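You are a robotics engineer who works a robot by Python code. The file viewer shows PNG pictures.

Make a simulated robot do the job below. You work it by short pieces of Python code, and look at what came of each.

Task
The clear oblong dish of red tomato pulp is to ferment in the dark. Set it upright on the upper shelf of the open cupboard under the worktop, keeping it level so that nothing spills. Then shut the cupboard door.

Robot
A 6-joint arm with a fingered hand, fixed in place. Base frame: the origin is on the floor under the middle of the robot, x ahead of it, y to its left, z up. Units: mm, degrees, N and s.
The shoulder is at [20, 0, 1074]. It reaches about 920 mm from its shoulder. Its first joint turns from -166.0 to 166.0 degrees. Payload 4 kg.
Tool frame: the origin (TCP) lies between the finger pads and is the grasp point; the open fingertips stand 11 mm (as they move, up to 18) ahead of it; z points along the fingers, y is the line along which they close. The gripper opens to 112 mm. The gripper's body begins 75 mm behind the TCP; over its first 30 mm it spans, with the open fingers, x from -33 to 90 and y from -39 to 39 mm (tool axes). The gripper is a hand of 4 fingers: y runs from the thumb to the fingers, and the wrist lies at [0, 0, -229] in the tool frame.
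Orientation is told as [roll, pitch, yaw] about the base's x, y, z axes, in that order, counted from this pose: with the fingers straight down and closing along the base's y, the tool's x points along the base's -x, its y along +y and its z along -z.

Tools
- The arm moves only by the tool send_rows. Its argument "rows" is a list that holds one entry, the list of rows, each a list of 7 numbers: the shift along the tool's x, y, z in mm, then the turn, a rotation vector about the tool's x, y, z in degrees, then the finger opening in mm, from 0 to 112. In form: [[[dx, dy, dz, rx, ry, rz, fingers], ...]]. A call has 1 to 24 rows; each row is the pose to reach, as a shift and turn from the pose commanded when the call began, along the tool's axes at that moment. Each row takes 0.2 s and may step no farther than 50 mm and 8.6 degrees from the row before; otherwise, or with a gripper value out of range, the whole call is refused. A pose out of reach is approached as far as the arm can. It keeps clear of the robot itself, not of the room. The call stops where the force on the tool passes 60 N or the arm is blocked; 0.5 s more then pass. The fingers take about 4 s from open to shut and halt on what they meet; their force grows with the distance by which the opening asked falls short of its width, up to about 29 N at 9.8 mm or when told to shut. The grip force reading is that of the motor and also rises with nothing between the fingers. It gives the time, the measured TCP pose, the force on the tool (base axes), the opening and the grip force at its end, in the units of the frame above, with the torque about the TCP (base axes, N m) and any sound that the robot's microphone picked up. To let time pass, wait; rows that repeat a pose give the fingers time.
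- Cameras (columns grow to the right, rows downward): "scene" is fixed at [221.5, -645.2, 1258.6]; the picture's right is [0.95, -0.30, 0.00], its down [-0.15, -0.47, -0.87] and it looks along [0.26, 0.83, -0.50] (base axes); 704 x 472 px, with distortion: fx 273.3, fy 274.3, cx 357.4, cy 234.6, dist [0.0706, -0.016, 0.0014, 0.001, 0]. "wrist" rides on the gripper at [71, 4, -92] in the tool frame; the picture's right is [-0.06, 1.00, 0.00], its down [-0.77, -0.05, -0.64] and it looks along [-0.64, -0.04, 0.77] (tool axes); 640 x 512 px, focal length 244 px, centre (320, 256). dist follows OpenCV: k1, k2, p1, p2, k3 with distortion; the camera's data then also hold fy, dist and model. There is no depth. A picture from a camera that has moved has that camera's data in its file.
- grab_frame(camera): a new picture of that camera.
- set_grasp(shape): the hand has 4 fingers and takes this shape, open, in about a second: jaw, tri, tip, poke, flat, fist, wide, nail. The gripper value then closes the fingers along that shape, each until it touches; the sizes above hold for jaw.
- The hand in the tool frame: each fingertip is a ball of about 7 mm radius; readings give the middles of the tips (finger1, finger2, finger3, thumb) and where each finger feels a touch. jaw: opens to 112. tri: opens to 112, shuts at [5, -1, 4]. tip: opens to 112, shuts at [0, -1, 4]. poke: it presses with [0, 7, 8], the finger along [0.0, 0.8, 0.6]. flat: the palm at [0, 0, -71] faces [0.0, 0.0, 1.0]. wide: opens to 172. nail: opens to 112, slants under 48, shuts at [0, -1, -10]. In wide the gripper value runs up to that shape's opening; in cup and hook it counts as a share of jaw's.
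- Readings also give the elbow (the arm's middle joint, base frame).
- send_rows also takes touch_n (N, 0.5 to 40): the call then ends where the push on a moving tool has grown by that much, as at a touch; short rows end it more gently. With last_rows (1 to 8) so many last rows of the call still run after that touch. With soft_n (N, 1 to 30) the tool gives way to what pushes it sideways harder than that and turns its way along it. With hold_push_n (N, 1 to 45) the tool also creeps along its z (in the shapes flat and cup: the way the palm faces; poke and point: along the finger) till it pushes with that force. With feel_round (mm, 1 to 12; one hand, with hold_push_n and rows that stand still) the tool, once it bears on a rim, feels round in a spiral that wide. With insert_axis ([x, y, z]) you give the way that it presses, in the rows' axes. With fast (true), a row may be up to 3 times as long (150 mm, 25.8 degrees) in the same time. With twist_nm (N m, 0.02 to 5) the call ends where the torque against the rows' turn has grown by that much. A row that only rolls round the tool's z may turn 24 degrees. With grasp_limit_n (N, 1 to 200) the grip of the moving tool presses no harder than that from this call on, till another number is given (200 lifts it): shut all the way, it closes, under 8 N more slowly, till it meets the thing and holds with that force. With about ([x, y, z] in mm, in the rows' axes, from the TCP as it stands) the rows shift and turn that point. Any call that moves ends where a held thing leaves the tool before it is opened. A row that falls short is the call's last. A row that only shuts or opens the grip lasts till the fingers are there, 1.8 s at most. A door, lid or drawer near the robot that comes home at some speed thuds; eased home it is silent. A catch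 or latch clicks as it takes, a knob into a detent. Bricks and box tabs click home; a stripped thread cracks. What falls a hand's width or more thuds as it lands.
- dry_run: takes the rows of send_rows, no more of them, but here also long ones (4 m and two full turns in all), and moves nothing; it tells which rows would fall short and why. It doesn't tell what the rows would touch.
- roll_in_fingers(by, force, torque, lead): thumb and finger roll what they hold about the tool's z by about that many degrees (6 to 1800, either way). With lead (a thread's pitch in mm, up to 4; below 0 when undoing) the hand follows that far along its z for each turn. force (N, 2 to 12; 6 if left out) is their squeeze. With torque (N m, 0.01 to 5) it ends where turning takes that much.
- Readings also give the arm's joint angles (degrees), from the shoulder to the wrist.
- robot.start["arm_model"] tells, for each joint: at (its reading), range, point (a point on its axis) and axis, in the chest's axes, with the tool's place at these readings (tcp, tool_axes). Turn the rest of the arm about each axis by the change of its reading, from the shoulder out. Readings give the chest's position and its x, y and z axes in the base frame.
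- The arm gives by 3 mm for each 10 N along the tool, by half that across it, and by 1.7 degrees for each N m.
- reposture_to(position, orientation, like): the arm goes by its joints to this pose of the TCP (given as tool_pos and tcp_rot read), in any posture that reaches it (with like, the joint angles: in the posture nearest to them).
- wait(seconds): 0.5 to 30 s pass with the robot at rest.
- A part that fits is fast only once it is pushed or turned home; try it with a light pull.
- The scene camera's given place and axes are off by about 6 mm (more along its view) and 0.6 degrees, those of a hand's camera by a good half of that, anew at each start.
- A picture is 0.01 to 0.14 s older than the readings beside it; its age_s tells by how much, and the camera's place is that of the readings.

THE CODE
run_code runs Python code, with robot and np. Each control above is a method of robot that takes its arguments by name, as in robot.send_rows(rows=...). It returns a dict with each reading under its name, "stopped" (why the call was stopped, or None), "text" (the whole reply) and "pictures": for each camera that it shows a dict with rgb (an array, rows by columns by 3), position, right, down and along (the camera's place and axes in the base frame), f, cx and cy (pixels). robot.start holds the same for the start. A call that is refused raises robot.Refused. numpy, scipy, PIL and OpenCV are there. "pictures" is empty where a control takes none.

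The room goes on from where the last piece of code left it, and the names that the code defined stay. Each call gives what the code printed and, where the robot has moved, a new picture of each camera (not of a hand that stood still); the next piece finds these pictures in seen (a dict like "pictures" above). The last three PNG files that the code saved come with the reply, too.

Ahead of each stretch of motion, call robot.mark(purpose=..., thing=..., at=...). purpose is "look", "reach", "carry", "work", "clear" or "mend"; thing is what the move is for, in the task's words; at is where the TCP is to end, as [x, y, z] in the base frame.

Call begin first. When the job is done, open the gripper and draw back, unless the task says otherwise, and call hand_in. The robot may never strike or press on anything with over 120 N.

Request:
begin()

```text
The code runs in /workdir/runs/start0.
t: 0.0
tool_pos: [377.9, -120.3, 1183.4]
tcp_rot: [0.0, 0.0, 0.0]
contact_force: [-0.2, -0.8, -0.3]
torque: [-0.01, -0.01, -0.01]
opening: 111.9
gripper_force: 0.0
shape: jaw
fingertips: [[19.5, 62.1, 4.5], [0.2, 61.8, 4.4], [-19.0, 61.5, 5.5], [0.2, -63.7, 3.4]]
joint angles: [18.7, 5.9, 0.0, 99.7, 0.0, 74.5, -108.7]
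elbow: [91.8, -24.1, 1455.9]
chest position: [0.4, 0.7, 1073.7]
chest axes: [[1.0, 0.0, 0.0], [0.0, 1.0, 0.0], [0.0, 0.0, 1.0]]
at 0 s; pictures: scene, wrist
```

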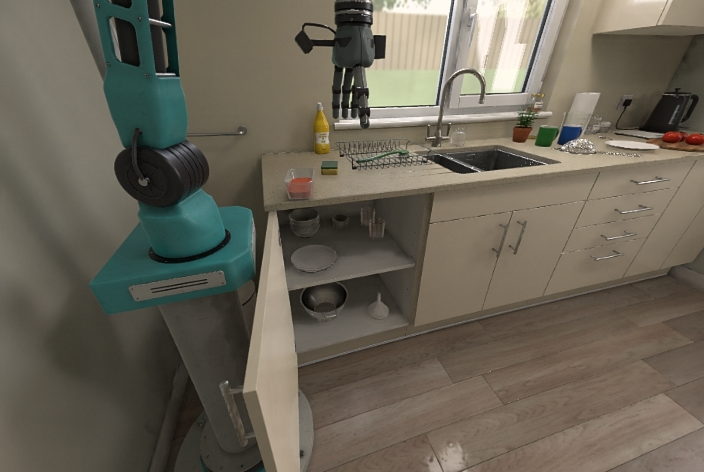

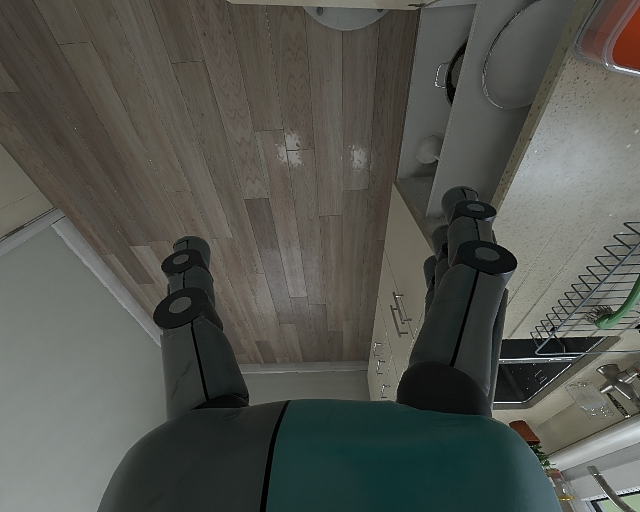

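```python
import numpy as np, cv2
from PIL import Image
s=robot.start
for k,v in s.items():
    if k not in('pictures','text'): print(k,v)
for c,p in s['pictures'].items():
    print(c,{k:v for k,v in p.items() if k!='rgb'})
sc=s['pictures']['scene']; wr=s['pictures']['wrist']
def crop(p,x0,y0,x1,y1,k,name):
    im=Image.fromarray(p['rgb'] if isinstance(p,dict) else p).crop((x0,y0,x1,y1)).resize((int((x1-x0)*k),int((y1-y0)*k)),Image.BICUBIC); im.save(name)
crop(sc,230,130,450,380,4,'a.png')
crop(sc,270,155,350,215,12,'b.png')
crop(wr,380,0,640,260,4,'c.png')
```

```text
stopped None
t 0.0
tool_pos [377.9, -120.3, 1183.4]
tcp_rot [0.0, 0.0, 0.0]
contact_force [-0.2, -0.8, -0.3]
torque [-0.01, -0.01, -0.01]
opening 111.9
gripper_force 0.0
shape jaw
fingertips [[19.5, 62.1, 4.5], [0.2, 61.8, 4.4], [-19.0, 61.5, 5.5], [0.2, -63.7, 3.4]]
joint angles [18.7, 5.9, 0.0, 99.7, 0.0, 74.5, -108.7]
elbow [91.8, -24.1, 1455.9]
chest position [0.4, 0.7, 1073.7]
chest axes [[1.0, 0.0, 0.0], [0.0, 1.0, 0.0], [0.0, 0.0, 1.0]]
arm_model {'at': [18.68, 5.85, 0.0, 99.65, 0.0, 74.49, -108.69], 'range': [[-164.0, 164.0], [-84.0, 118.0], [0.0, 0.0], [2.0, 147.0], [-84.0, 84.0], [-115.0, 115.0], [-172.0, 172.0]], 'point': [[20.0, 0.0, -164.7], [20.0, 0.0, 0.0], [31.3, -3.8, 115.9], [92.7, -24.6, 382.6], [306.5, -96.9, 358.7], [377.3, -120.8, 337.9], [377.3, -120.8, 267.9]], 'axis': [[0.0, 0.0, -1.0], [0.3204, 0.9473, 0.0], [0.0, 0.0, 0.0], [0.3204, 0.9473, 0.0], [-0.2533, 0.0856, -0.9636], [0.3204, 0.9473, 0.0], [0.0, 0.0, -1.0]], 'slides': [False, False, False, False, False, False, False], 'tcp': [377.3, -120.8, 109.2], 'tool_axes': [[-1.0, -0.0001, 0.0], [-0.0001, 1.0, 0.0], [0.0, 0.0, -1.0]]}
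scene {'position': array([ 221.5, -645.2, 1258.6]), 'right': array([ 0.9538, -0.3005,  0.    ]), 'down': array([-0.1488, -0.4724, -0.8687]), 'along': array([ 0.261 ,  0.8286, -0.4953]), 'f': 273.3, 'cx': 357.4, 'cy': 234.6, 'fy': 274.3, 'dist': array([ 0.0706, -0.016 ,  0.0014,  0.001 ,  0.    ]), 'model': 'radial', 'age_s': 0.021}
wrist {'position': array([ 307.4, -116.8, 1275.4]), 'right': array([ 6.33e-02,  9.98e-01, -2.00e-04]), 'down': array([ 0.7663, -0.0484,  0.6405]), 'along': array([ 0.6393, -0.0407, -0.7679]), 'f': 243.7, 'cx': 320.0, 'cy': 256.0, 'age_s': 0.037}
at 0 s; pictures: a.png, b.png, c.png
```

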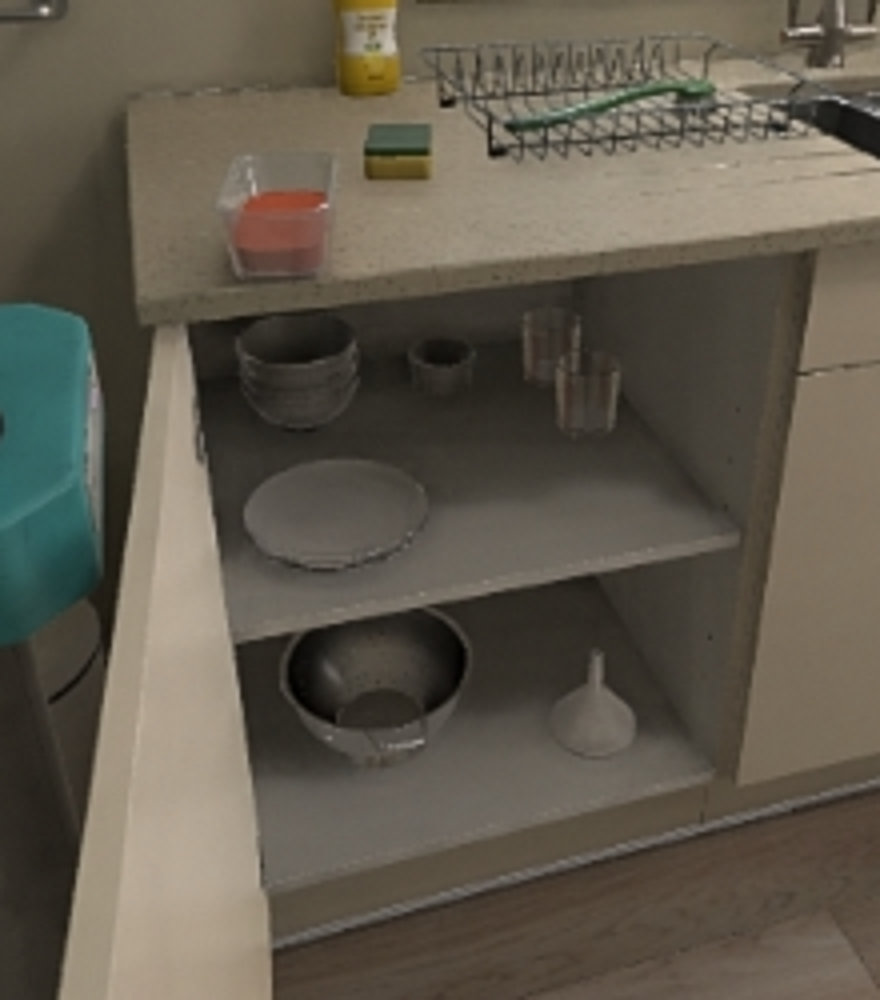

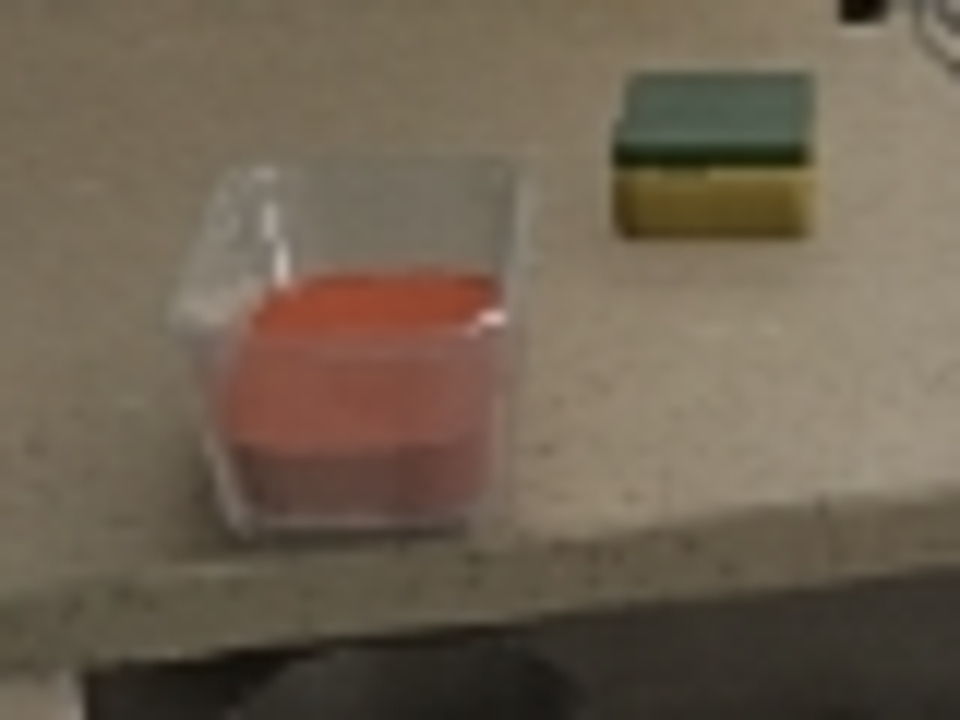

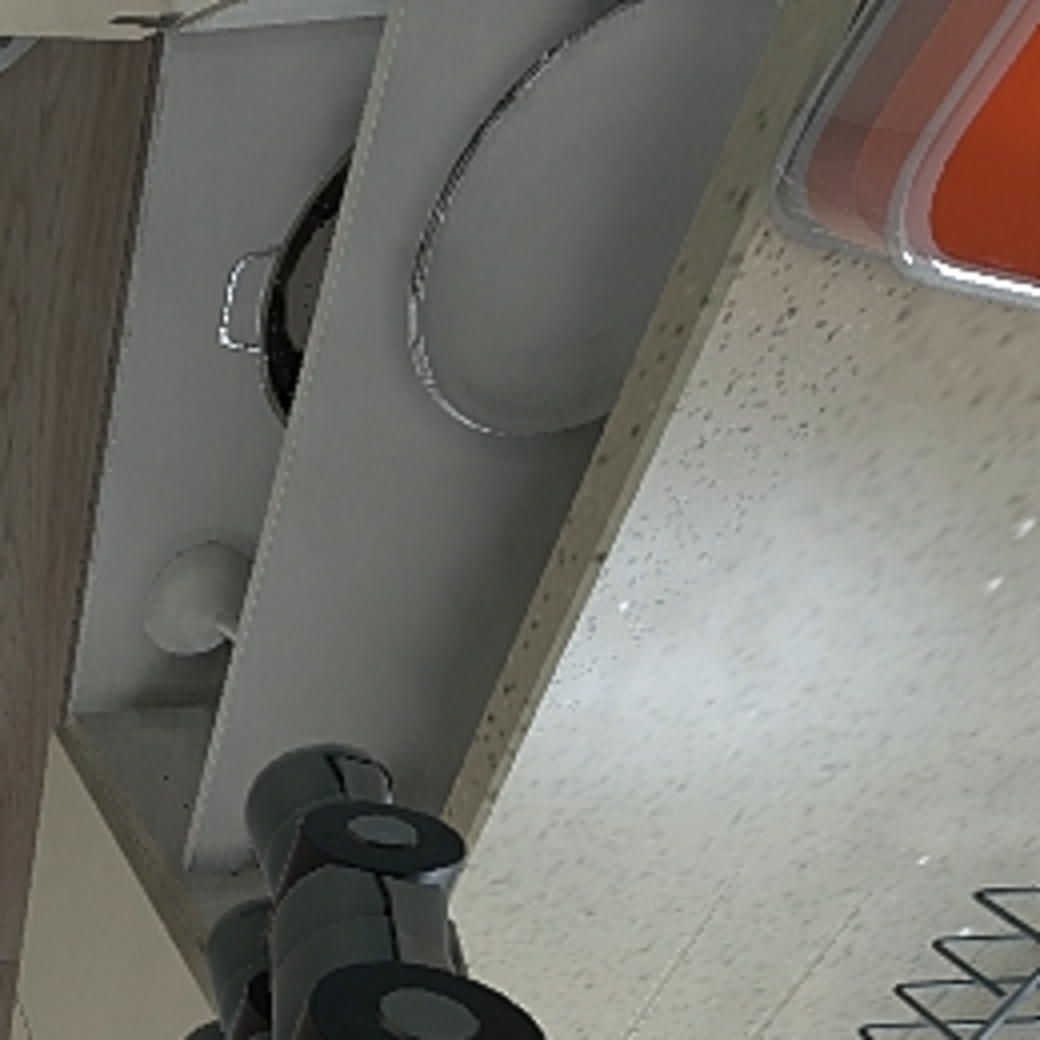

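```python
def ray(p,u,v):
    # u,v continuous coords (pixel i spans i..i+1)
    if 'dist' in p and p['dist'] is not None:
        K=np.array([[p['f'],0,p['cx']],[0,p.get('fy',p['f']),p['cy']],[0,0,1]])
        x,y=cv2.undistortPointsIter(np.array([[[u-0.5,v-0.5]]],float),K,np.array(p['dist']),None,None,(3,100,1e-9))[0,0]
    else:
        x,y=(u-p['cx'])/p['f'],(v-p['cy'])/p['f']
    d=x*np.array(p['right'])+y*np.array(p['down'])+np.array(p['along'])
    return np.array(p['position'],float),d/np.linalg.norm(d)
def proj(p,P):
    d=np.atleast_2d(np.array(P,float))-p['position']
    z=d@p['along']; x=d@p['right']/z; y=d@p['down']/z
    off=0
    if 'dist' in p and p['dist'] is not None:
        k1,k2,p1,p2,k3=p['dist']; r2=x*x+y*y; q=1+k1*r2+k2*r2**2+k3*r2**3
        x,y=x*q+2*p1*x*y+p2*(r2+2*x*x), y*q+p1*(r2+2*y*y)+2*p2*x*y; off=.5
    return np.squeeze(np.c_[p['cx']+p['f']*x+off,p['cy']+p.get('fy',p['f'])*y+off])
def tri(*obs):
    A=np.zeros((3,3));b=np.zeros(3);rs=[]
    for p,u,v in obs:
        o,d=ray(p,u,v);M=np.eye(3)-np.outer(d,d);A+=M;b+=M@o;rs.append((o,M))
    P=np.linalg.solve(A,b)
    return P.round(1),[round(float(np.linalg.norm(M@(P-o))),1) for o,M in rs]
def hit(p,u,v,ax,val):
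    o,d=ray(p,u,v);return (o+d*(val-o[ax])/d[ax]).round(1)
A=lambda x,y:(sc,230+x/4,130+y/4)
B=lambda x,y:(sc,270+x/12,155+y/12)
C=lambda x,y:(wr,380+x/4,y/4)
print('shelf FR',tri(A(738,535),C(188,868)))
print('floor FR',tri(A(712,772),C(75,712)))
print('funnel c',tri(A(594,722),C(200,598)))
print('dish FR rim',tri(B(500,340),C(900,262)))
print('dish FR bottom',tri(B(485,525),C(785,225)))
for z in (860,880,900,920):
    print(z,'worktop edge scene',hit(*A(143,305),2,z),hit(*A(500,262),2,z),hit(*A(870,220),2,z),'wrist',hit(*C(765,210),2,z),hit(*C(480,850),2,z))
crop(sc,180,190,340,472,4,'a.png')
crop(wr,200,0,480,60,4,'b.png')
crop(sc,280,0,400,140,7,'c.png')
```

```text
shelf FR (array([755.9, 218.7, 554.4]), [2.1, 2.1])
floor FR (array([758. , 211.1, 202.7]), [6.0, 6.0])
funnel c (array([640.5, 319.1, 215.8]), [3.5, 3.5])
dish FR rim (array([330.1, 149.5, 985.9]), [3.4, 3.4])
dish FR bottom (array([324.1, 161.8, 932.6]), [3.9, 3.9])
860 worktop edge scene [179.4 319.2 860. ] [514.9 324.3 860. ] [926.2 317.9 860. ] wrist [328.  211.1 860. ] [566.  215.1 860. ]
880 worktop edge scene [181.5 270.8 880. ] [500.2 275.7 880. ] [890.9 269.6 880. ] wrist [327.  195.4 880. ] [553.5 199.2 880. ]
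900 worktop edge scene [183.6 222.4 900. ] [485.4 227.  900. ] [855.5 221.2 900. ] wrist [326.  179.6 900. ] [541.1 183.2 900. ]
920 worktop edge scene [185.7 174.  920. ] [470.7 178.4 920. ] [820.1 172.9 920. ] wrist [325.  163.8 920. ] [528.6 167.2 920. ]
at 0 s; pictures: a.png, b.png, c.png
```

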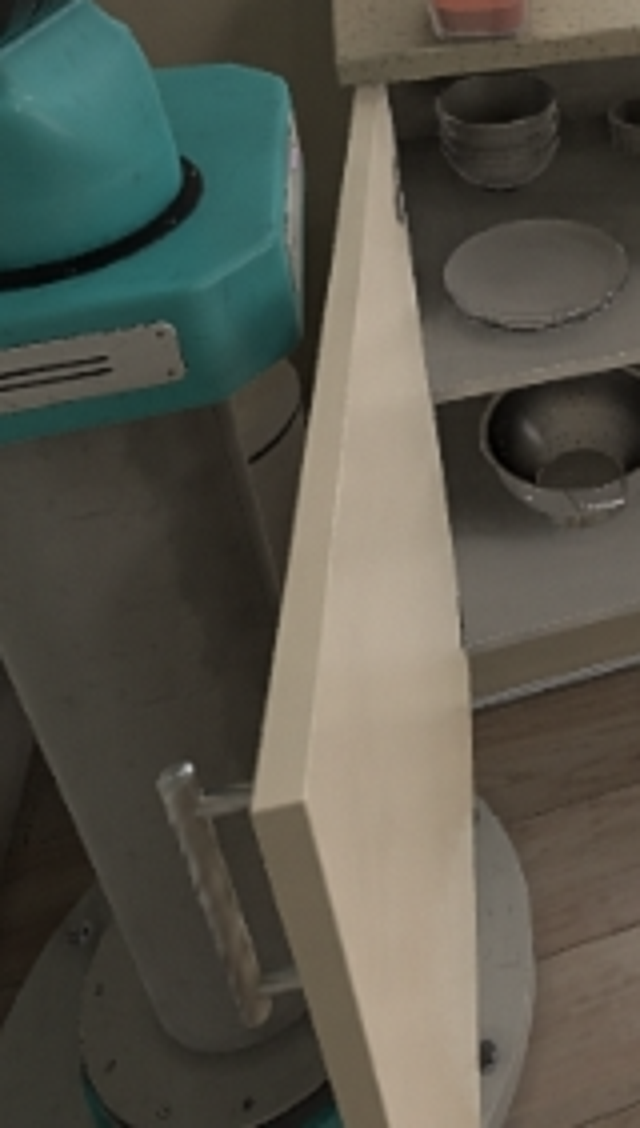

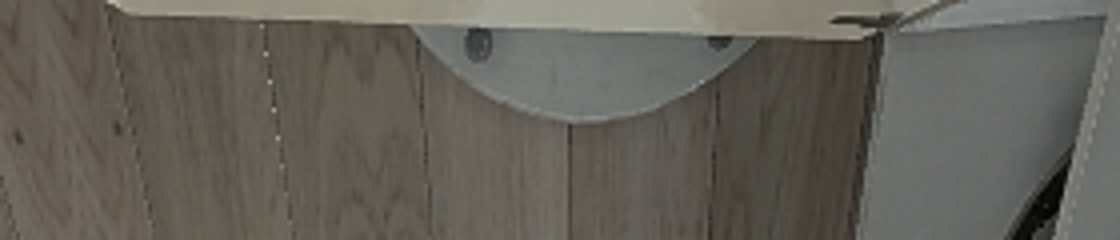

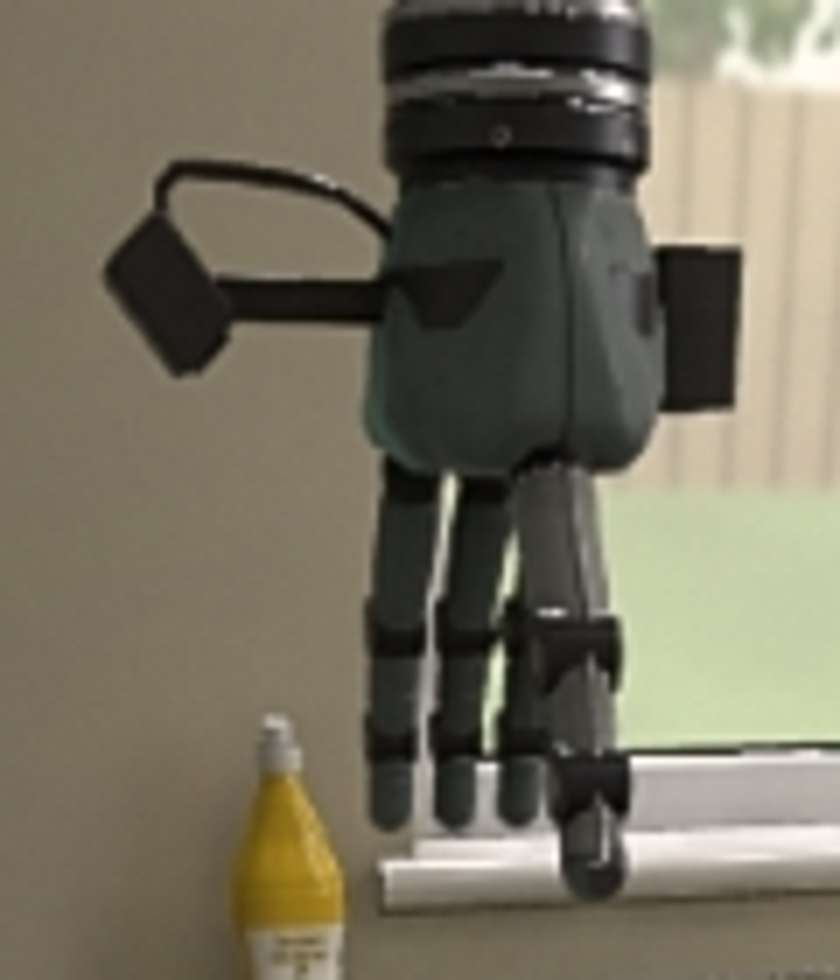

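```python
D=lambda x,y:(sc,180+x/4,190+y/4)
E=lambda x,y:(wr,200+x/4,y/4)
H=lambda x,y:(sc,280+x/7,y/7)
for z in (924,927,930):
    print(z,'worktop edge scene',hit(*A(143,305),2,z),hit(*A(500,262),2,z),hit(*A(870,220),2,z),'wrist',hit(*C(765,210),2,z),hit(*C(480,850),2,z))
print('worktop lower edge',hit(*A(143,327),1,160),hit(*A(500,288),1,160),hit(*A(812,250),1,160),hit(*C(605,418),1,160))
for z in (880,890):
  print('door top',[hit(*D(*q),2,z) for q in [(357,88),(386,86),(253,812),(304,802)]])
print('door bottom wrist',[hit(*E(*q),2,185) for q in [(118,12),(865,40)]], hit(*D(468,655),2,185))
print('floor FL',hit(*C(165,35),2,203))
print('dish rim',[hit(*B(*q),2,986) for q in [(170,335),(510,338),(540,160),(235,158)]])
print('dish bottom',[hit(*B(*q),2,927) for q in [(235,535),(480,532)]])
print('sponge',[hit(*B(*q),2,927) for q in [(618,238),(812,238)]])
print('plate',[hit(*A(*q),2,575) for q in [(243,520),(428,505),(335,458),(335,565)]],[hit(*C(*q),2,575) for q in [(410,300),(500,433),(600,420)]])
print('glass',[hit(*A(*q),2,554) for q in [(587,428),(550,378),(443,385),(298,415)]])
print('shelf edge',[hit(*A(*q),2,554) for q in [(235,632),(738,535)]],[hit(*C(*q),2,554) for q in [(400,10),(192,860)]])
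print('hand',[hit(*H(*q),1,-120) for q in [(105,275),(185,378),(165,165),(740,248),(735,410),(385,100),(650,100),(365,420),(660,420)]])
tp=np.array(s['tool_pos'])
for f in s['fingertips']:
    P=tp+np.array([-f[0],f[1],-f[2]]);print((proj(sc,P)-[280,0])*7,proj(wr,P))
```

```text
924 worktop edge scene [186.1 164.4 924. ] [467.8 168.6 924. ] [813.1 163.3 924. ] wrist [324.8 160.6 924. ] [526.1 164.  924. ]
927 worktop edge scene [186.4 157.1 927. ] [465.6 161.3 927. ] [807.8 156.  927. ] wrist [324.7 158.2 927. ] [524.3 161.6 927. ]
930 worktop edge scene [186.8 149.9 930. ] [463.4 154.1 930. ] [802.5 148.8 930. ] wrist [324.5 155.9 930. ] [522.4 159.2 930. ]
worktop lower edge [183.5 160.  908.2] [465.  160.  904.8] [756.2 160.  903.7] [377.9 160.  897.6]
door top [array([191.1, 219.6, 880. ]), array([213.6, 216.7, 880. ]), array([ 140.1, -379.6,  880. ]), array([ 156.5, -381.6,  880. ])]
door top [array([191.9, 196.7, 890. ]), array([213.8, 193.9, 890. ]), array([ 142.3, -386.6,  890. ]), array([ 158.2, -388.5,  890. ])]
door bottom wrist [array([ 170.6, -391.6,  185. ]), array([223.2, 193.3, 185. ])] [207.  215.8 185. ]
floor FL [222.8 203.2 203. ]
dish rim [array([249. , 177.3, 986. ]), array([329.4, 150.8, 986. ]), array([363.2, 302.6, 986. ]), array([279.2, 329.4, 986. ])]
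dish bottom [array([258.5, 189.2, 927. ]), array([320. , 172.5, 927. ])]
sponge [array([403. , 411.3, 927. ]), array([464.2, 392.6, 927. ])]
plate [array([238.4, 378.9, 575. ]), array([436.3, 346. , 575. ]), array([354.4, 475.8, 575. ]), array([320., 269., 575.])] [array([370.7, 255.3, 575. ]), array([442.3, 335.2, 575. ]), array([439.1, 393.8, 575. ])]
glass [array([679.3, 485.7, 554. ]), array([679.7, 631. , 554. ]), array([532.1, 655.7, 554. ]), array([330.2, 631.3, 554. ])]
shelf edge [array([213.8, 221.5, 554. ]), array([753.5, 218.2, 554. ])] [array([248.9, 217.6, 554. ]), array([750.9, 220.7, 554. ])]
hand [array([ 286.2, -120. , 1304.6]), array([ 301.7, -120. , 1286.9]), array([ 301.2, -120. , 1323.6]), array([ 434.7, -120. , 1313.8]), array([ 435.3, -120. , 1283. ]), array([ 350.2, -120. , 1336.5]), array([ 411.3, -120. , 1339.2]), array([ 342.7, -120. , 1280. ]), array([ 415.9, -120. , 1280.9])]
[387.92764396 857.03995102] [464.20497916 196.28324324]
[452.39109329 854.09235973] [450.95231326 233.6459819 ]
[515.47470495 855.55147374] [439.41792183 262.25166103]
[588.98964226 921.3539327 ] [193.8602344  247.97914176]
at 0 s; pictures: none, as the robot has not moved
```

```python
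from scipy.spatial.transform import Rotation as Rot, Slerp
from scipy.optimize import least_squares
am=s['arm_model']; ch=np.array(s['chest position'])
PT=np.array(am['point'])+ch; AX=np.array(am['axis']); Q0=np.array(am['at']); RG=np.array(am['range'])
T0=np.array(am['tcp'])+ch; R0=np.array(am['tool_axes']).T
idx=[0,1,3,4,5,6]
def rod(a,t):
    a=a/np.linalg.norm(a);K=np.array([[0,-a[2],a[1]],[a[2],0,-a[0]],[-a[1],a[0],0]]);return np.eye(3)+np.sin(t)*K+(1-np.cos(t))*K@K
def fk(q):
    R=np.eye(3);t=np.zeros(3);pts={}
    for i in idx:
        pts[i]=R@PT[i]+t
        Ri=rod(AX[i],np.radians(q[i]-Q0[i]))
        t=t+R@(PT[i]-Ri@PT[i]);R=R@Ri
    return R@T0+t,R@R0,pts
def ik(P,R,q0=None,tries=1):
    best=None
    for k in range(tries):
        x0=(np.array(Q0 if q0 is None else q0)[idx]) if k==0 else np.random.uniform(RG[idx,0],RG[idx,1])
        x0=np.clip(x0,RG[idx,0]+1e-3,RG[idx,1]-1e-3)
        def f(x):
            q=np.zeros(7);q[idx]=x;p,r,_=fk(q)
            return np.r_[p-P,Rot.from_matrix(r@R.T).as_rotvec()*300]
        o=least_squares(f,x0,bounds=(RG[idx,0],RG[idx,1]),max_nfev=60)
        e=np.linalg.norm(o.fun)
        if best is None or e<best[1]-.01:
            q=np.zeros(7);q[idx]=o.x;best=(q,e)
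        if best[1]<.1:break
    return best
def ori(az,th,flip=False):
    a,t=np.radians([az,th]);z=np.array([np.cos(a)*np.cos(t),np.sin(a)*np.cos(t),-np.sin(t)])
    x=np.array([np.cos(a)*np.sin(t),np.sin(a)*np.sin(t),np.cos(t)])
    if flip:x=-x
    return np.c_[x,np.cross(z,x),z]
np.set_printoptions(suppress=True,precision=1,linewidth=160)
for P in ([297,210,962],[305,240,962]):
  for th in (20,30,35,40,45,50,55,60,70,80,90):
    q,e=ik(np.array(P),ori(74,th),tries=5);print(P,th,q,round(e,1),fk(q)[2][5])
for az in (90,75,60,45,30):
  for th in (30,40,50,60):
    q,e=ik(np.array([570,305,590]),ori(az,th),tries=5);pts=fk(q)[2];print(az,th,q,round(e,1),pts[3],pts[4],pts[5])
```

```text
[297, 210, 962] 20 [ 15.3  51.8   0.  147.  -68.8  -0.3 -17.4] 59.8 [ 311.9   -4.2 1034.2]
[297, 210, 962] 30 [  9.3  39.4   0.  147.  -58.5  -2.9  -2. ] 54.6 [ 310.3   20.2 1083.5]
[297, 210, 962] 35 [  5.7  33.9   0.  147.  -52.9  -3.5   5.4] 49.2 [ 305.7   34.6 1104.1]
[297, 210, 962] 40 [  1.7  29.1   0.  147.  -47.2  -3.6  12.4] 42.2 [ 299.5   49.2 1121.4]
[297, 210, 962] 45 [ -2.4  25.1   0.  147.  -41.5  -3.3  18.8] 33.9 [ 292.3   63.5 1135.4]
[297, 210, 962] 50 [ -6.6  21.8   0.  147.  -35.9  -2.6  24.6] 24.4 [ 284.5   77.  1146.5]
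[297, 210, 962] 55 [-10.8  19.2   0.  147.  -30.5  -1.6  29.8] 14.2 [ 276.7   89.7 1155. ]
[297, 210, 962] 60 [-15.   17.1   0.  147.  -25.3  -0.2  34.4] 3.2 [ 269.   101.6 1161.4]
[297, 210, 962] 70 [-23.6  15.3   0.  142.2 -15.5   9.1  43.9] 0.0 [ 275.4  134.8 1176.9]
[297, 210, 962] 80 [-31.   16.1   0.  136.3  -7.2  20.1  49.9] 0.0 [ 286.1  171.8 1187.2]
[297, 210, 962] 90 [-37.1  18.6   0.  130.3  -0.   31.   53.1] 0.0 [ 297.   210.  1190.7]
[305, 240, 962] 20 [  8.2  51.6   0.  147.  -70.8  -7.6 -14.9] 52.9 [ 311.3   32.5 1037.4]
[305, 240, 962] 30 [  2.3  39.3   0.  147.  -58.8 -10.1   1.7] 45.3 [ 305.8   55.5 1084.1]
[305, 240, 962] 35 [ -1.2  34.    0.  147.  -52.5 -10.4   9.5] 38.7 [ 299.7   68.2 1103.1]
[305, 240, 962] 40 [ -5.   29.5   0.  147.  -46.3 -10.2  16.7] 30.6 [ 292.4   80.6 1118.7]
[305, 240, 962] 45 [ -8.8  25.7   0.  147.  -40.3  -9.5  23.2] 21.2 [ 284.5   92.4 1131.4]
[305, 240, 962] 50 [-12.7  22.7   0.  147.  -34.6  -8.3  29. ] 10.8 [ 276.4  103.4 1141.4]
[305, 240, 962] 55 [-16.5  20.2   0.  146.9 -29.1  -6.8  34.1] 0.0 [ 268.8  113.9 1149.3]
[305, 240, 962] 60 [-20.8  18.5   0.  144.1 -23.6  -1.5  40.2] 0.0 [ 273.5  130.1 1160.1]
[305, 240, 962] 70 [-28.4  17.3   0.  138.1 -14.4   9.9  48.7] 0.0 [ 283.4  164.8 1176.9]
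[305, 240, 962] 80 [-34.8  18.4   0.  131.9  -6.8  21.7  53.7] 0.0 [ 294.1  201.8 1187.2]
[305, 240, 962] 90 [-40.1  21.2   0.  125.5   0.   33.3  56.1] 0.0 [ 305.   240.  1190.7]
90 30 [ -4.  116.5   0.   17.9 -63.7  17.8  42.1] 13.6 [350.5  23.8 866.9] [536.   36.8 736.8] [555.5 108.  712.8]
90 40 [ -6.8 108.3   0.   31.  -54.3  20.5  36.6] 0.0 [375.1  43.  916.5] [548.2  63.7 771.3] [570.  129.8 737. ]
90 50 [-10.7  99.3   0.   45.7 -42.2  20.   31.1] 0.0 [391.1  71.  974.1] [547.4 100.6 812.2] [570.  158.  765.2]
90 60 [-15.1  94.7   0.   50.6 -31.6  22.8  30.6] 0.0 [ 391.3  100.5 1005. ] [544.2 141.6 842.4] [570.  190.7 788.1]
75 30 [ -5.7 105.2   0.   51.2 -54.4  -4.6  30.7] 0.0 [383.7  36.8 935.8] [507.   49.1 745.7] [518.7 113.7 704.3]
75 40 [ -9.   98.2   0.   59.6 -44.5  -2.6  32.2] 0.0 [394.9  60.1 981.4] [512.6  78.8 788.3] [524.7 135.8 737. ]
75 50 [-12.9  93.3   0.   63.1 -34.6   1.8  35.9] 0.0 [ 396.3   86.7 1013.9] [517.  114.3 823.7] [532.  163.  765.2]
75 60 [-17.   90.4   0.   62.8 -25.4   8.9  40. ] 0.0 [ 391.6  114.2 1033.6] [520.  153.5 850.6] [540.4 194.5 788.1]
60 30 [ -9.3 100.4   0.   68.3 -48.2 -26.1  32.4] 0.0 [390.8  61.6 967.1] [470.4  74.7 755. ] [471.  133.5 704.4]
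60 40 [-12.8  94.3   0.   72.9 -37.2 -21.4  39.8] 0.0 [ 395.5   85.5 1007.3] [479.4 104.5 797.3] [482.4 153.3 737. ]
60 50 [-16.4  90.1   0.   73.5 -27.1 -13.3  47.2] 0.0 [ 393.   110.3 1035.7] [487.9 138.3 831.4] [496.5 177.7 765.2]
60 60 [-19.9  87.8   0.   70.7 -18.8  -2.3  53.2] 0.0 [ 386.6  133.6 1051.2] [496.2 173.3 856.4] [512.8 206.  788.1]
45 30 [-15.7  97.5   0.   78.3 -37.3 -45.7  45.7] 0.0 [386.5 103.8 986.3] [438.4 118.4 765.8] [430.  165.  704.3]
45 40 [-18.9  91.8   0.   80.9 -24.9 -37.   56.9] 0.0 [ 386.6  126.1 1024.1] [448.4 147.3 806.8] [446.1 181.1 737. ]
45 50 [-21.7  88.1   0.   79.8 -16.3 -24.7  64.8] 0.0 [ 382.4  144.4 1049.2] [459.7 175.1 838. ] [466.1 201.1 765.2]
45 60 [-23.9  86.3   0.   75.5 -10.5 -10.   69.7] 0.0 [ 376.9  158.8 1061.6] [473.2 201.5 860.5] [489.1 224.1 788.1]
30 30 [-27.9  94.7   0.   83.6  -3.5 -58.2  85.9] 0.0 [ 359.9  180.1 1004.4] [398.8 200.7 781.7] [398.5 206.  704.4]
30 40 [-28.3  90.4   0.   84.3  -1.9 -44.7  87.5] 0.0 [ 362.3  184.4 1033.7] [413.3 211.8 814.2] [418.3 217.4 737. ]
30 50 [-28.5  87.3   0.   82.2  -1.1 -29.5  88.3] 0.0 [ 363.   186.5 1054.8] [431.1 223.4 841.5] [442.7 231.5 765.2]
30 60 [-28.6  85.7   0.   77.3  -0.7 -13.   88.7] 0.0 [ 362.8  187.6 1065.4] [451.6 236.1 862.2] [471.  247.8 788.1]
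at 0 s; pictures: none, as the robot has not moved
```

```python
for th in (30,35,40,45,50):
    q,e=ik(np.array([308,250,962]),ori(254,th),q0=[-50,40,0,80,0,90,-110],tries=3);pts=fk(q)[2];print(th,q,round(e,1),pts[3],pts[4],pts[5])
for th in (40,45):
  q=[-50,40,0,80,0,90,-110]
  for P,az in [([308,250,962],254),([312,250,1000],250),([350,160,1010],220),([390,60,1000],190),([420,0,930],160),([450,-10,800],130),([490,20,680],105),([520,120,630],92),([540,220,620],88),([540,320,610],88),([540,320,590],88),([540,340,590],88),([540,320,590],80)]:
    q,e=ik(np.array(P),ori(az,th),q0=q);pts=fk(q)[2];print(th,P,az,q,round(e,1),pts[3],pts[4],pts[5])
print('bottle',hit(*A(370,90),2,926),'rack',hit(*A(497,155),2,926),hit(*A(447,105),2,926))
crop(sc,70,0,270,270,4,'a.png')
```

```text
30 [ -61.    55.8    0.    90.8   75.7   77.6 -172. ] 46.8 [ 186.3  300.  1261.1] [ 261.2  435.1 1094.8] [ 332.   407.9 1078.7]
35 [ -60.2   54.4    0.    89.3   74.3   77.9 -172. ] 30.2 [ 188.1  293.8 1269.3] [ 268.9  435.  1111. ] [ 339.8  408.7 1094. ]
40 [ -59.4   53.1    0.    87.8   72.8   78.2 -172. ] 13.3 [ 189.8  287.5 1277. ] [ 276.4  434.  1126.9] [ 347.5  408.8 1109. ]
45 [ -58.4   50.3    0.    88.8   65.2   77.9 -165.9] 0.0 [ 189.7  275.4 1293.1] [ 281.5  424.2 1148.4] [ 352.6  405.5 1123.7]
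50 [ -56.3   44.5    0.    95.1   46.3   74.3 -148.9] 0.0 [ 186.4  249.3 1324.5] [ 282.7  393.6 1178.1] [ 348.5  391.3 1137.2]
40 [308, 250, 962] 254 [ -59.4   53.1    0.    87.8   72.8   78.2 -172. ] 13.3 [ 189.8  287.5 1277. ] [ 276.4  434.  1126.9] [ 347.5  408.8 1109. ]
40 [312, 250, 1000] 250 [ -58.2   48.7    0.    89.3   74.5   80.4 -172. ] 31.3 [ 187.2  269.6 1302. ] [ 280.7  420.5 1160.6] [ 351.5  392.9 1145.1]
40 [350, 160, 1010] 220 [ -38.7   47.5    0.    89.3   73.9   89.2 -164.7] 27.3 [ 263.6  195.6 1308.5] [ 404.4  308.4 1170.8] [ 462.5  259.5 1155. ]
40 [390, 60, 1000] 190 [ -7.4  45.4   0.   86.8 -14.7  98.1 -77.2] 0.0 [ 320.5   39.4 1320.1] [ 509.9   63.8 1197.4] [ 562.5   90.4 1147. ]
40 [420, 0, 930] 160 [ 14.   60.    0.   78.5 -76.4  85.2  -9.6] 18.7 [ 364.9  -85.4 1235.5] [ 536.  -128.1 1092.6] [ 565.9  -57.8 1078.9]
40 [450, -10, 800] 130 [ 22.2  74.7   0.   71.8 -65.5  66.9  -7.6] 0.0 [ 376.5 -144.6 1140. ] [ 519.6 -202.9  973.8] [ 562.6 -144.2  947. ]
40 [490, 20, 680] 105 [ 23.2  87.3   0.   68.7 -56.8  44.   -4. ] 0.0 [ 378.7 -152.8 1054.9] [ 493.9 -202.1  865.8] [ 535.3 -149.2  827. ]
40 [520, 120, 630] 92 [ 13.3  92.    0.   70.2 -53.3  22.9   4.5] 0.0 [ 396.9  -88.5 1022.8] [ 498.1 -112.4  821.1] [526.1 -55.1 777. ]
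40 [540, 220, 620] 88 [  1.9  93.8   0.   66.5 -51.7  12.4  15.4] 0.0 [ 405.3  -11.8 1010.5] [515.8 -15.4 812.3] [533.9  44.9 767. ]
40 [540, 320, 610] 88 [ -9.4  96.8   0.   58.4 -49.3   7.6  26.1] 0.0 [396.6  62.7 990.6] [522.6  83.5 803. ] [533.9 144.9 757. ]
40 [540, 320, 590] 88 [ -9.3 100.5   0.   53.2 -49.4   8.6  27.3] 0.0 [390.6  61.6 966.4] [521.5  83.1 782.2] [533.9 144.9 737. ]
40 [540, 340, 590] 88 [-11.5 101.1   0.   50.9 -48.8   8.3  29.8] 0.0 [386.8  75.3 962.2] [522.1 102.9 782.1] [533.9 164.9 737. ]
40 [540, 320, 590] 80 [-10.4  97.4   0.   63.2 -45.9  -2.2  27.8] 0.0 [394.5  69.6 986.7] [502.1  89.4 787.9] [509.6 147.5 737. ]
45 [308, 250, 962] 254 [ -58.4   50.3    0.    88.8   65.2   77.9 -165.9] 0.0 [ 189.7  275.4 1293.1] [ 281.5  424.2 1148.4] [ 352.6  405.5 1123.7]
45 [312, 250, 1000] 250 [ -57.5   47.4    0.    87.7   73.2   80.7 -172. ] 14.2 [ 187.9  263.2 1308.9] [ 287.   418.5 1176.4] [ 358.1  391.9 1160.5]
45 [350, 160, 1010] 220 [ -38.4   46.1    0.    87.9   72.4   88.9 -163.6] 10.0 [ 260.3  190.6 1315.9] [ 406.8  306.6 1187.1] [ 465.9  259.  1170.7]
45 [390, 60, 1000] 190 [ -16.4   46.9    0.    85.    57.2   95.4 -142.5] 0.0 [ 317.1   87.8 1311.7] [ 500.9  141.8 1189.9] [ 549.3   88.1 1161.7]
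45 [420, 0, 930] 160 [  -2.1   62.5    0.    69.8   84.   105.4 -158.1] 8.8 [ 382.    13.9 1219.8] [ 572.4   20.9 1096.5] [ 581.2  -56.  1090.9]
45 [450, -10, 800] 130 [   6.    84.8    0.    44.1   84.   115.  -141.8] 48.5 [ 408.5  -40.1 1071.6] [604.9 -60.7 959.9] [ 603.1 -138.1  954.7]
45 [490, 20, 680] 105 [   3.3  109.4    0.     2.    84.   115.  -112.3] 104.3 [373.7 -19.9 909.2] [595.3 -32.8 862.1] [ 598.4 -110.2  859. ]
45 [520, 120, 630] 92 [ -5.8 107.9   0.    2.   84.  115.  -93.6] 169.7 [376.7  36.8 918.7] [598.7  59.3 877.5] [614.1 -16.6 874.6]
45 [540, 220, 620] 88 [-15.4 104.8   0.    2.   84.  115.  -80.2] 212.0 [373.3  98.1 938.6] [590.3 158.  909.8] [618.3  85.7 907.4]
45 [540, 320, 610] 88 [-24.5 102.6   0.    2.   84.  115.  -71.1] 246.2 [358.  154.3 952.6] [563.8 248.  932.2] [602.9 181.  930.1]
45 [540, 320, 590] 88 [-24.2 103.8   0.    2.   84.  115.  -72. ] 256.3 [356.5 151.6 945. ] [562.2 244.1 920.1] [601.  176.9 917.8]
45 [540, 340, 590] 88 [-25.9 103.2   0.    2.   84.  115.  -70.2] 262.8 [352.9 162.1 948.7] [556.1 260.7 926. ] [596.8 194.8 923.8]
45 [540, 320, 590] 80 [-23.9 103.    0.    2.   84.  115.  -64.7] 272.9 [358.7 150.9 950.1] [565.2 242.6 928.3] [603.7 175.2 926.2]
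bottle [479.8 781.3 926. ] rack [552.2 456.3 926. ] [555.  677.9 926. ]
at 0 s; pictures: a.png
```

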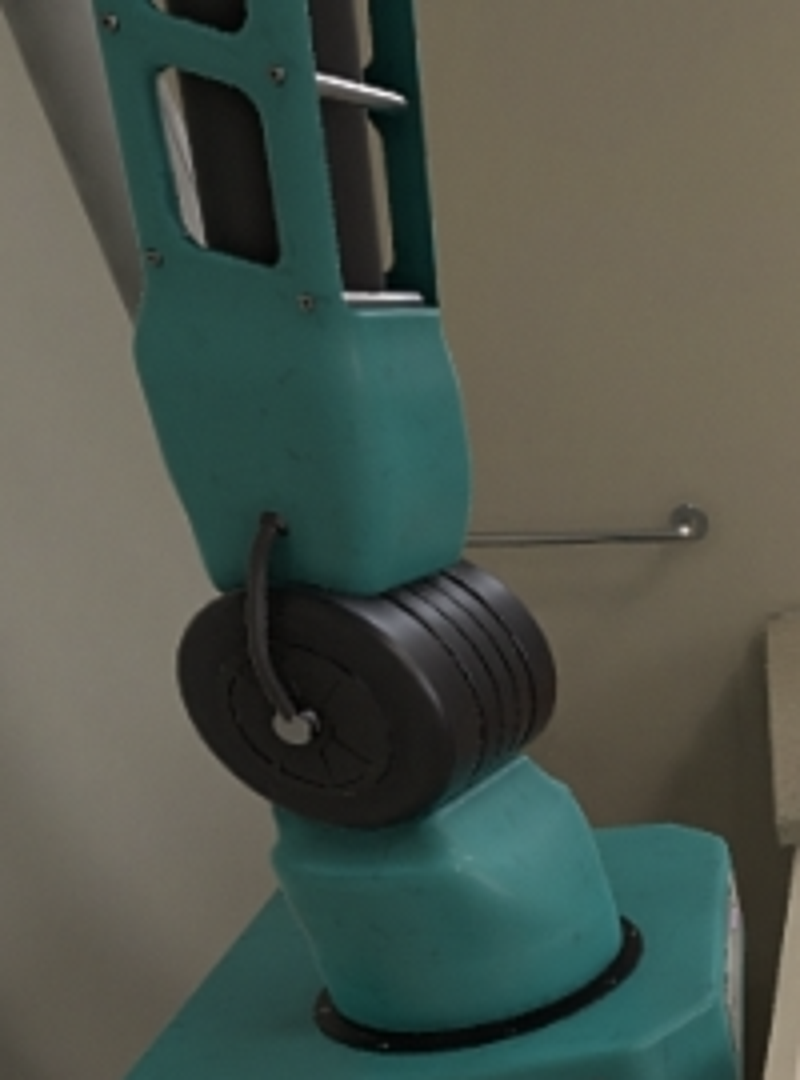

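```python
from scipy.interpolate import CubicSpline, PchipInterpolator
RD=np.diag([-1.,1,-1])
def pose(r): return np.array(r['tool_pos'],float),Rot.from_euler('xyz',r['tcp_rot'],degrees=True).as_matrix()@RD
cmdP,cmdR=pose(s); qnow=np.array(s['joint angles'])
def path(wps,n,ease=.25,pchip=True,w=3.):
    # wps rows: x,y,z,az,th,opening
    W=np.array(wps,float);d=np.diff(W,axis=0)
    L=np.r_[0,np.cumsum(np.sqrt((d[:,:3]**2).sum(1)+w*w*(d[:,3:5]**2).sum(1))+1e-3)];L/=L[-1]
    f=PchipInterpolator(L,W) if pchip else CubicSpline(L,W,bc_type='natural')
    t=np.linspace(0,1,1001);v=np.minimum(1,np.minimum(t,1-t)/ease);v=np.sin(v*np.pi/2)
    u=np.cumsum(v);u/=u[-1]
    return f(np.interp(np.arange(1,n+1)/n,t,u))
def torows(S,P0=None,Rr=None):
    P0=cmdP if P0 is None else P0;Rr=cmdR if Rr is None else Rr
    return [[*map(float,Rr.T@(x[:3]-P0)),*map(float,Rot.from_matrix(Rr.T@ori(x[3],x[4])).as_rotvec(degrees=True)),float(np.clip(x[5],0,112))] for x in S]
def check(S,q=None,every=1):
    q=qnow if q is None else q;pp,rp=None,None
    for i,x in enumerate(S):
        R=ori(x[3],x[4]);q,e=ik(x[:3],R,q0=q);pts=fk(q)[2]
        st=(0,0) if pp is None else (np.linalg.norm(x[:3]-pp),np.degrees(Rot.from_matrix(R@rp.T).magnitude()))
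        pp,rp=x[:3],R
        if i%every==0 or i==len(S)-1 or e>.5: print(x[:5],q[idx],round(e,1),np.array(st),'el',pts[3].round(),'j5',pts[4].round(),'w',pts[5].round())
    return q
def show(r): print({k:v for k,v in r.items() if k not in('pictures','text','chest position','chest axes')})
def go(S,**kw):
    global cmdP,cmdR,qnow,last
    r=robot.send_rows(rows=[torows(S)],**kw);last=r
    if r['stopped']: cmdP,cmdR=pose(r)
    else: cmdP,cmdR=np.array(S[-1][:3]),ori(S[-1][3],S[-1][4])
    qnow=np.array(r['joint angles']);show(r);return r
S=path([[*cmdP,180,90,112],[385,90,1150,218,80,112],[312,265,1075,254,66,112]],16,pchip=False)
check(S)
print(robot.dry_run(rows=[torows(S)])['text'])
```

```text
[ 378.7 -113.9 1182.7  181.1   89.7] [  17.6    5.9   99.7    0.3   74.7 -109.1] 0.0 [0 0] el [  94.  -23. 1456.] j5 [ 309.  -91. 1432.] w [ 380. -114. 1411.]
[ 381.   -95.8 1180.9  184.3   89. ] [  14.5    5.9  100.     1.2   75.1 -110. ] 0.0 [18.3  3.3] el [  95.  -19. 1456.] j5 [ 313.  -75. 1431.] w [ 385.  -95. 1410.]
[ 384.3  -68.9 1178.   189.    87.9] [   9.8    6.2  100.2    2.7   75.6 -111.5] 0.0 [27.3  4.9] el [  98.  -13. 1456.] j5 [ 320.  -51. 1428.] w [ 393.  -68. 1407.]
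[ 387.5  -37.4 1174.3  194.6   86.5] [   4.2    6.8  100.2    4.7   76.2 -113.4] 0.0 [31.9  5.7] el [ 103.   -5. 1455.] j5 [ 328.  -22. 1425.] w [ 401.  -34. 1403.]
[ 389.7   -5.4 1169.9  200.3   85.1] [  -1.5    7.8   99.9    7.    76.9 -115.6] 0.0 [32.3  5.9] el [ 110.    3. 1454.] j5 [ 334.    9. 1421.] w [ 408.    1. 1398.]
[ 390.4   26.  1164.7  206.    83.6] [  -7.2    9.    99.4    9.6   77.5 -118.1] 0.0 [31.8  5.9] el [ 117.   13. 1451.] j5 [ 340.   41. 1416.] w [ 413.   37. 1392.]
[ 389.2   56.7 1158.5  211.7   82. ] [ -12.8   10.5   98.9   12.6   78.  -121. ] 0.0 [31.4  5.9] el [ 125.   24. 1449.] j5 [ 343.   74. 1410.] w [ 416.   74. 1385.]
[ 385.6   86.6 1151.   217.4   80.2] [ -18.4   12.1   98.4   15.9   78.4 -124.3] 0.0 [31.1  5.9] el [ 132.   38. 1446.] j5 [ 343.  108. 1402.] w [ 416.  110. 1376.]
[ 379.3  115.6 1142.   223.    78.3] [ -24.    13.8   98.1   19.4   78.6 -127.7] 0.0 [31.  6.] el [ 138.   53. 1442.] j5 [ 341.  143. 1393.] w [ 413.  147. 1366.]
[ 370.5  143.8 1131.7  228.6   76.3] [ -29.5   15.7   97.9   23.1   78.6 -131.2] 0.0 [31.2  6. ] el [ 143.   70. 1438.] j5 [ 335.  179. 1382.] w [ 406.  184. 1354.]
[ 359.7  171.2 1120.3  234.2   74.1] [ -35.1   17.7   97.6   26.7   78.5 -134.7] 0.0 [31.6  6. ] el [ 146.   89. 1432.] j5 [ 325.  214. 1370.] w [ 396.  222. 1340.]
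[ 347.4  198.1 1108.1  239.8   71.9] [ -40.6   20.1   97.2   30.4   78.3 -138.2] 0.0 [32.  6.] el [ 148.  110. 1426.] j5 [ 312.  251. 1356.] w [ 383.  260. 1326.]
[ 334.3  223.9 1095.7  245.3   69.7] [ -45.9   22.6   96.5   34.2   78.1 -141.9] 0.0 [31.5  5.9] el [ 149.  133. 1418.] j5 [ 297.  286. 1341.] w [ 368.  296. 1310.]
[ 322.6  245.6 1084.8  249.9   67.7] [ -50.4   25.1   95.5   37.7   78.1 -145.3] 0.0 [26.9  5. ] el [ 147.  154. 1410.] j5 [ 282.  317. 1328.] w [ 352.  327. 1296.]
[ 314.7  260.  1077.5  252.9   66.4] [ -53.3   26.9   94.6   40.4   78.  -147.9] 0.0 [18.   3.3] el [ 145.  168. 1403.] j5 [ 271.  337. 1318.] w [ 342.  347. 1287.]
[ 312.  265. 1075.  254.   66.] [ -54.3   27.6   94.2   41.4   78.1 -148.9] 0.0 [6.2 1.2] el [ 145.  174. 1401.] j5 [ 267.  344. 1315.] w [ 338.  354. 1284.]
every row is in reach
fingertips at the last pose, as now bent (base frame): [[246.0, 263.0, 1078.0], [251.0, 280.0, 1070.0], [256.0, 296.0, 1063.0], [373.0, 246.0, 1072.0]]
at 0 s; pictures: scene, wrist
```

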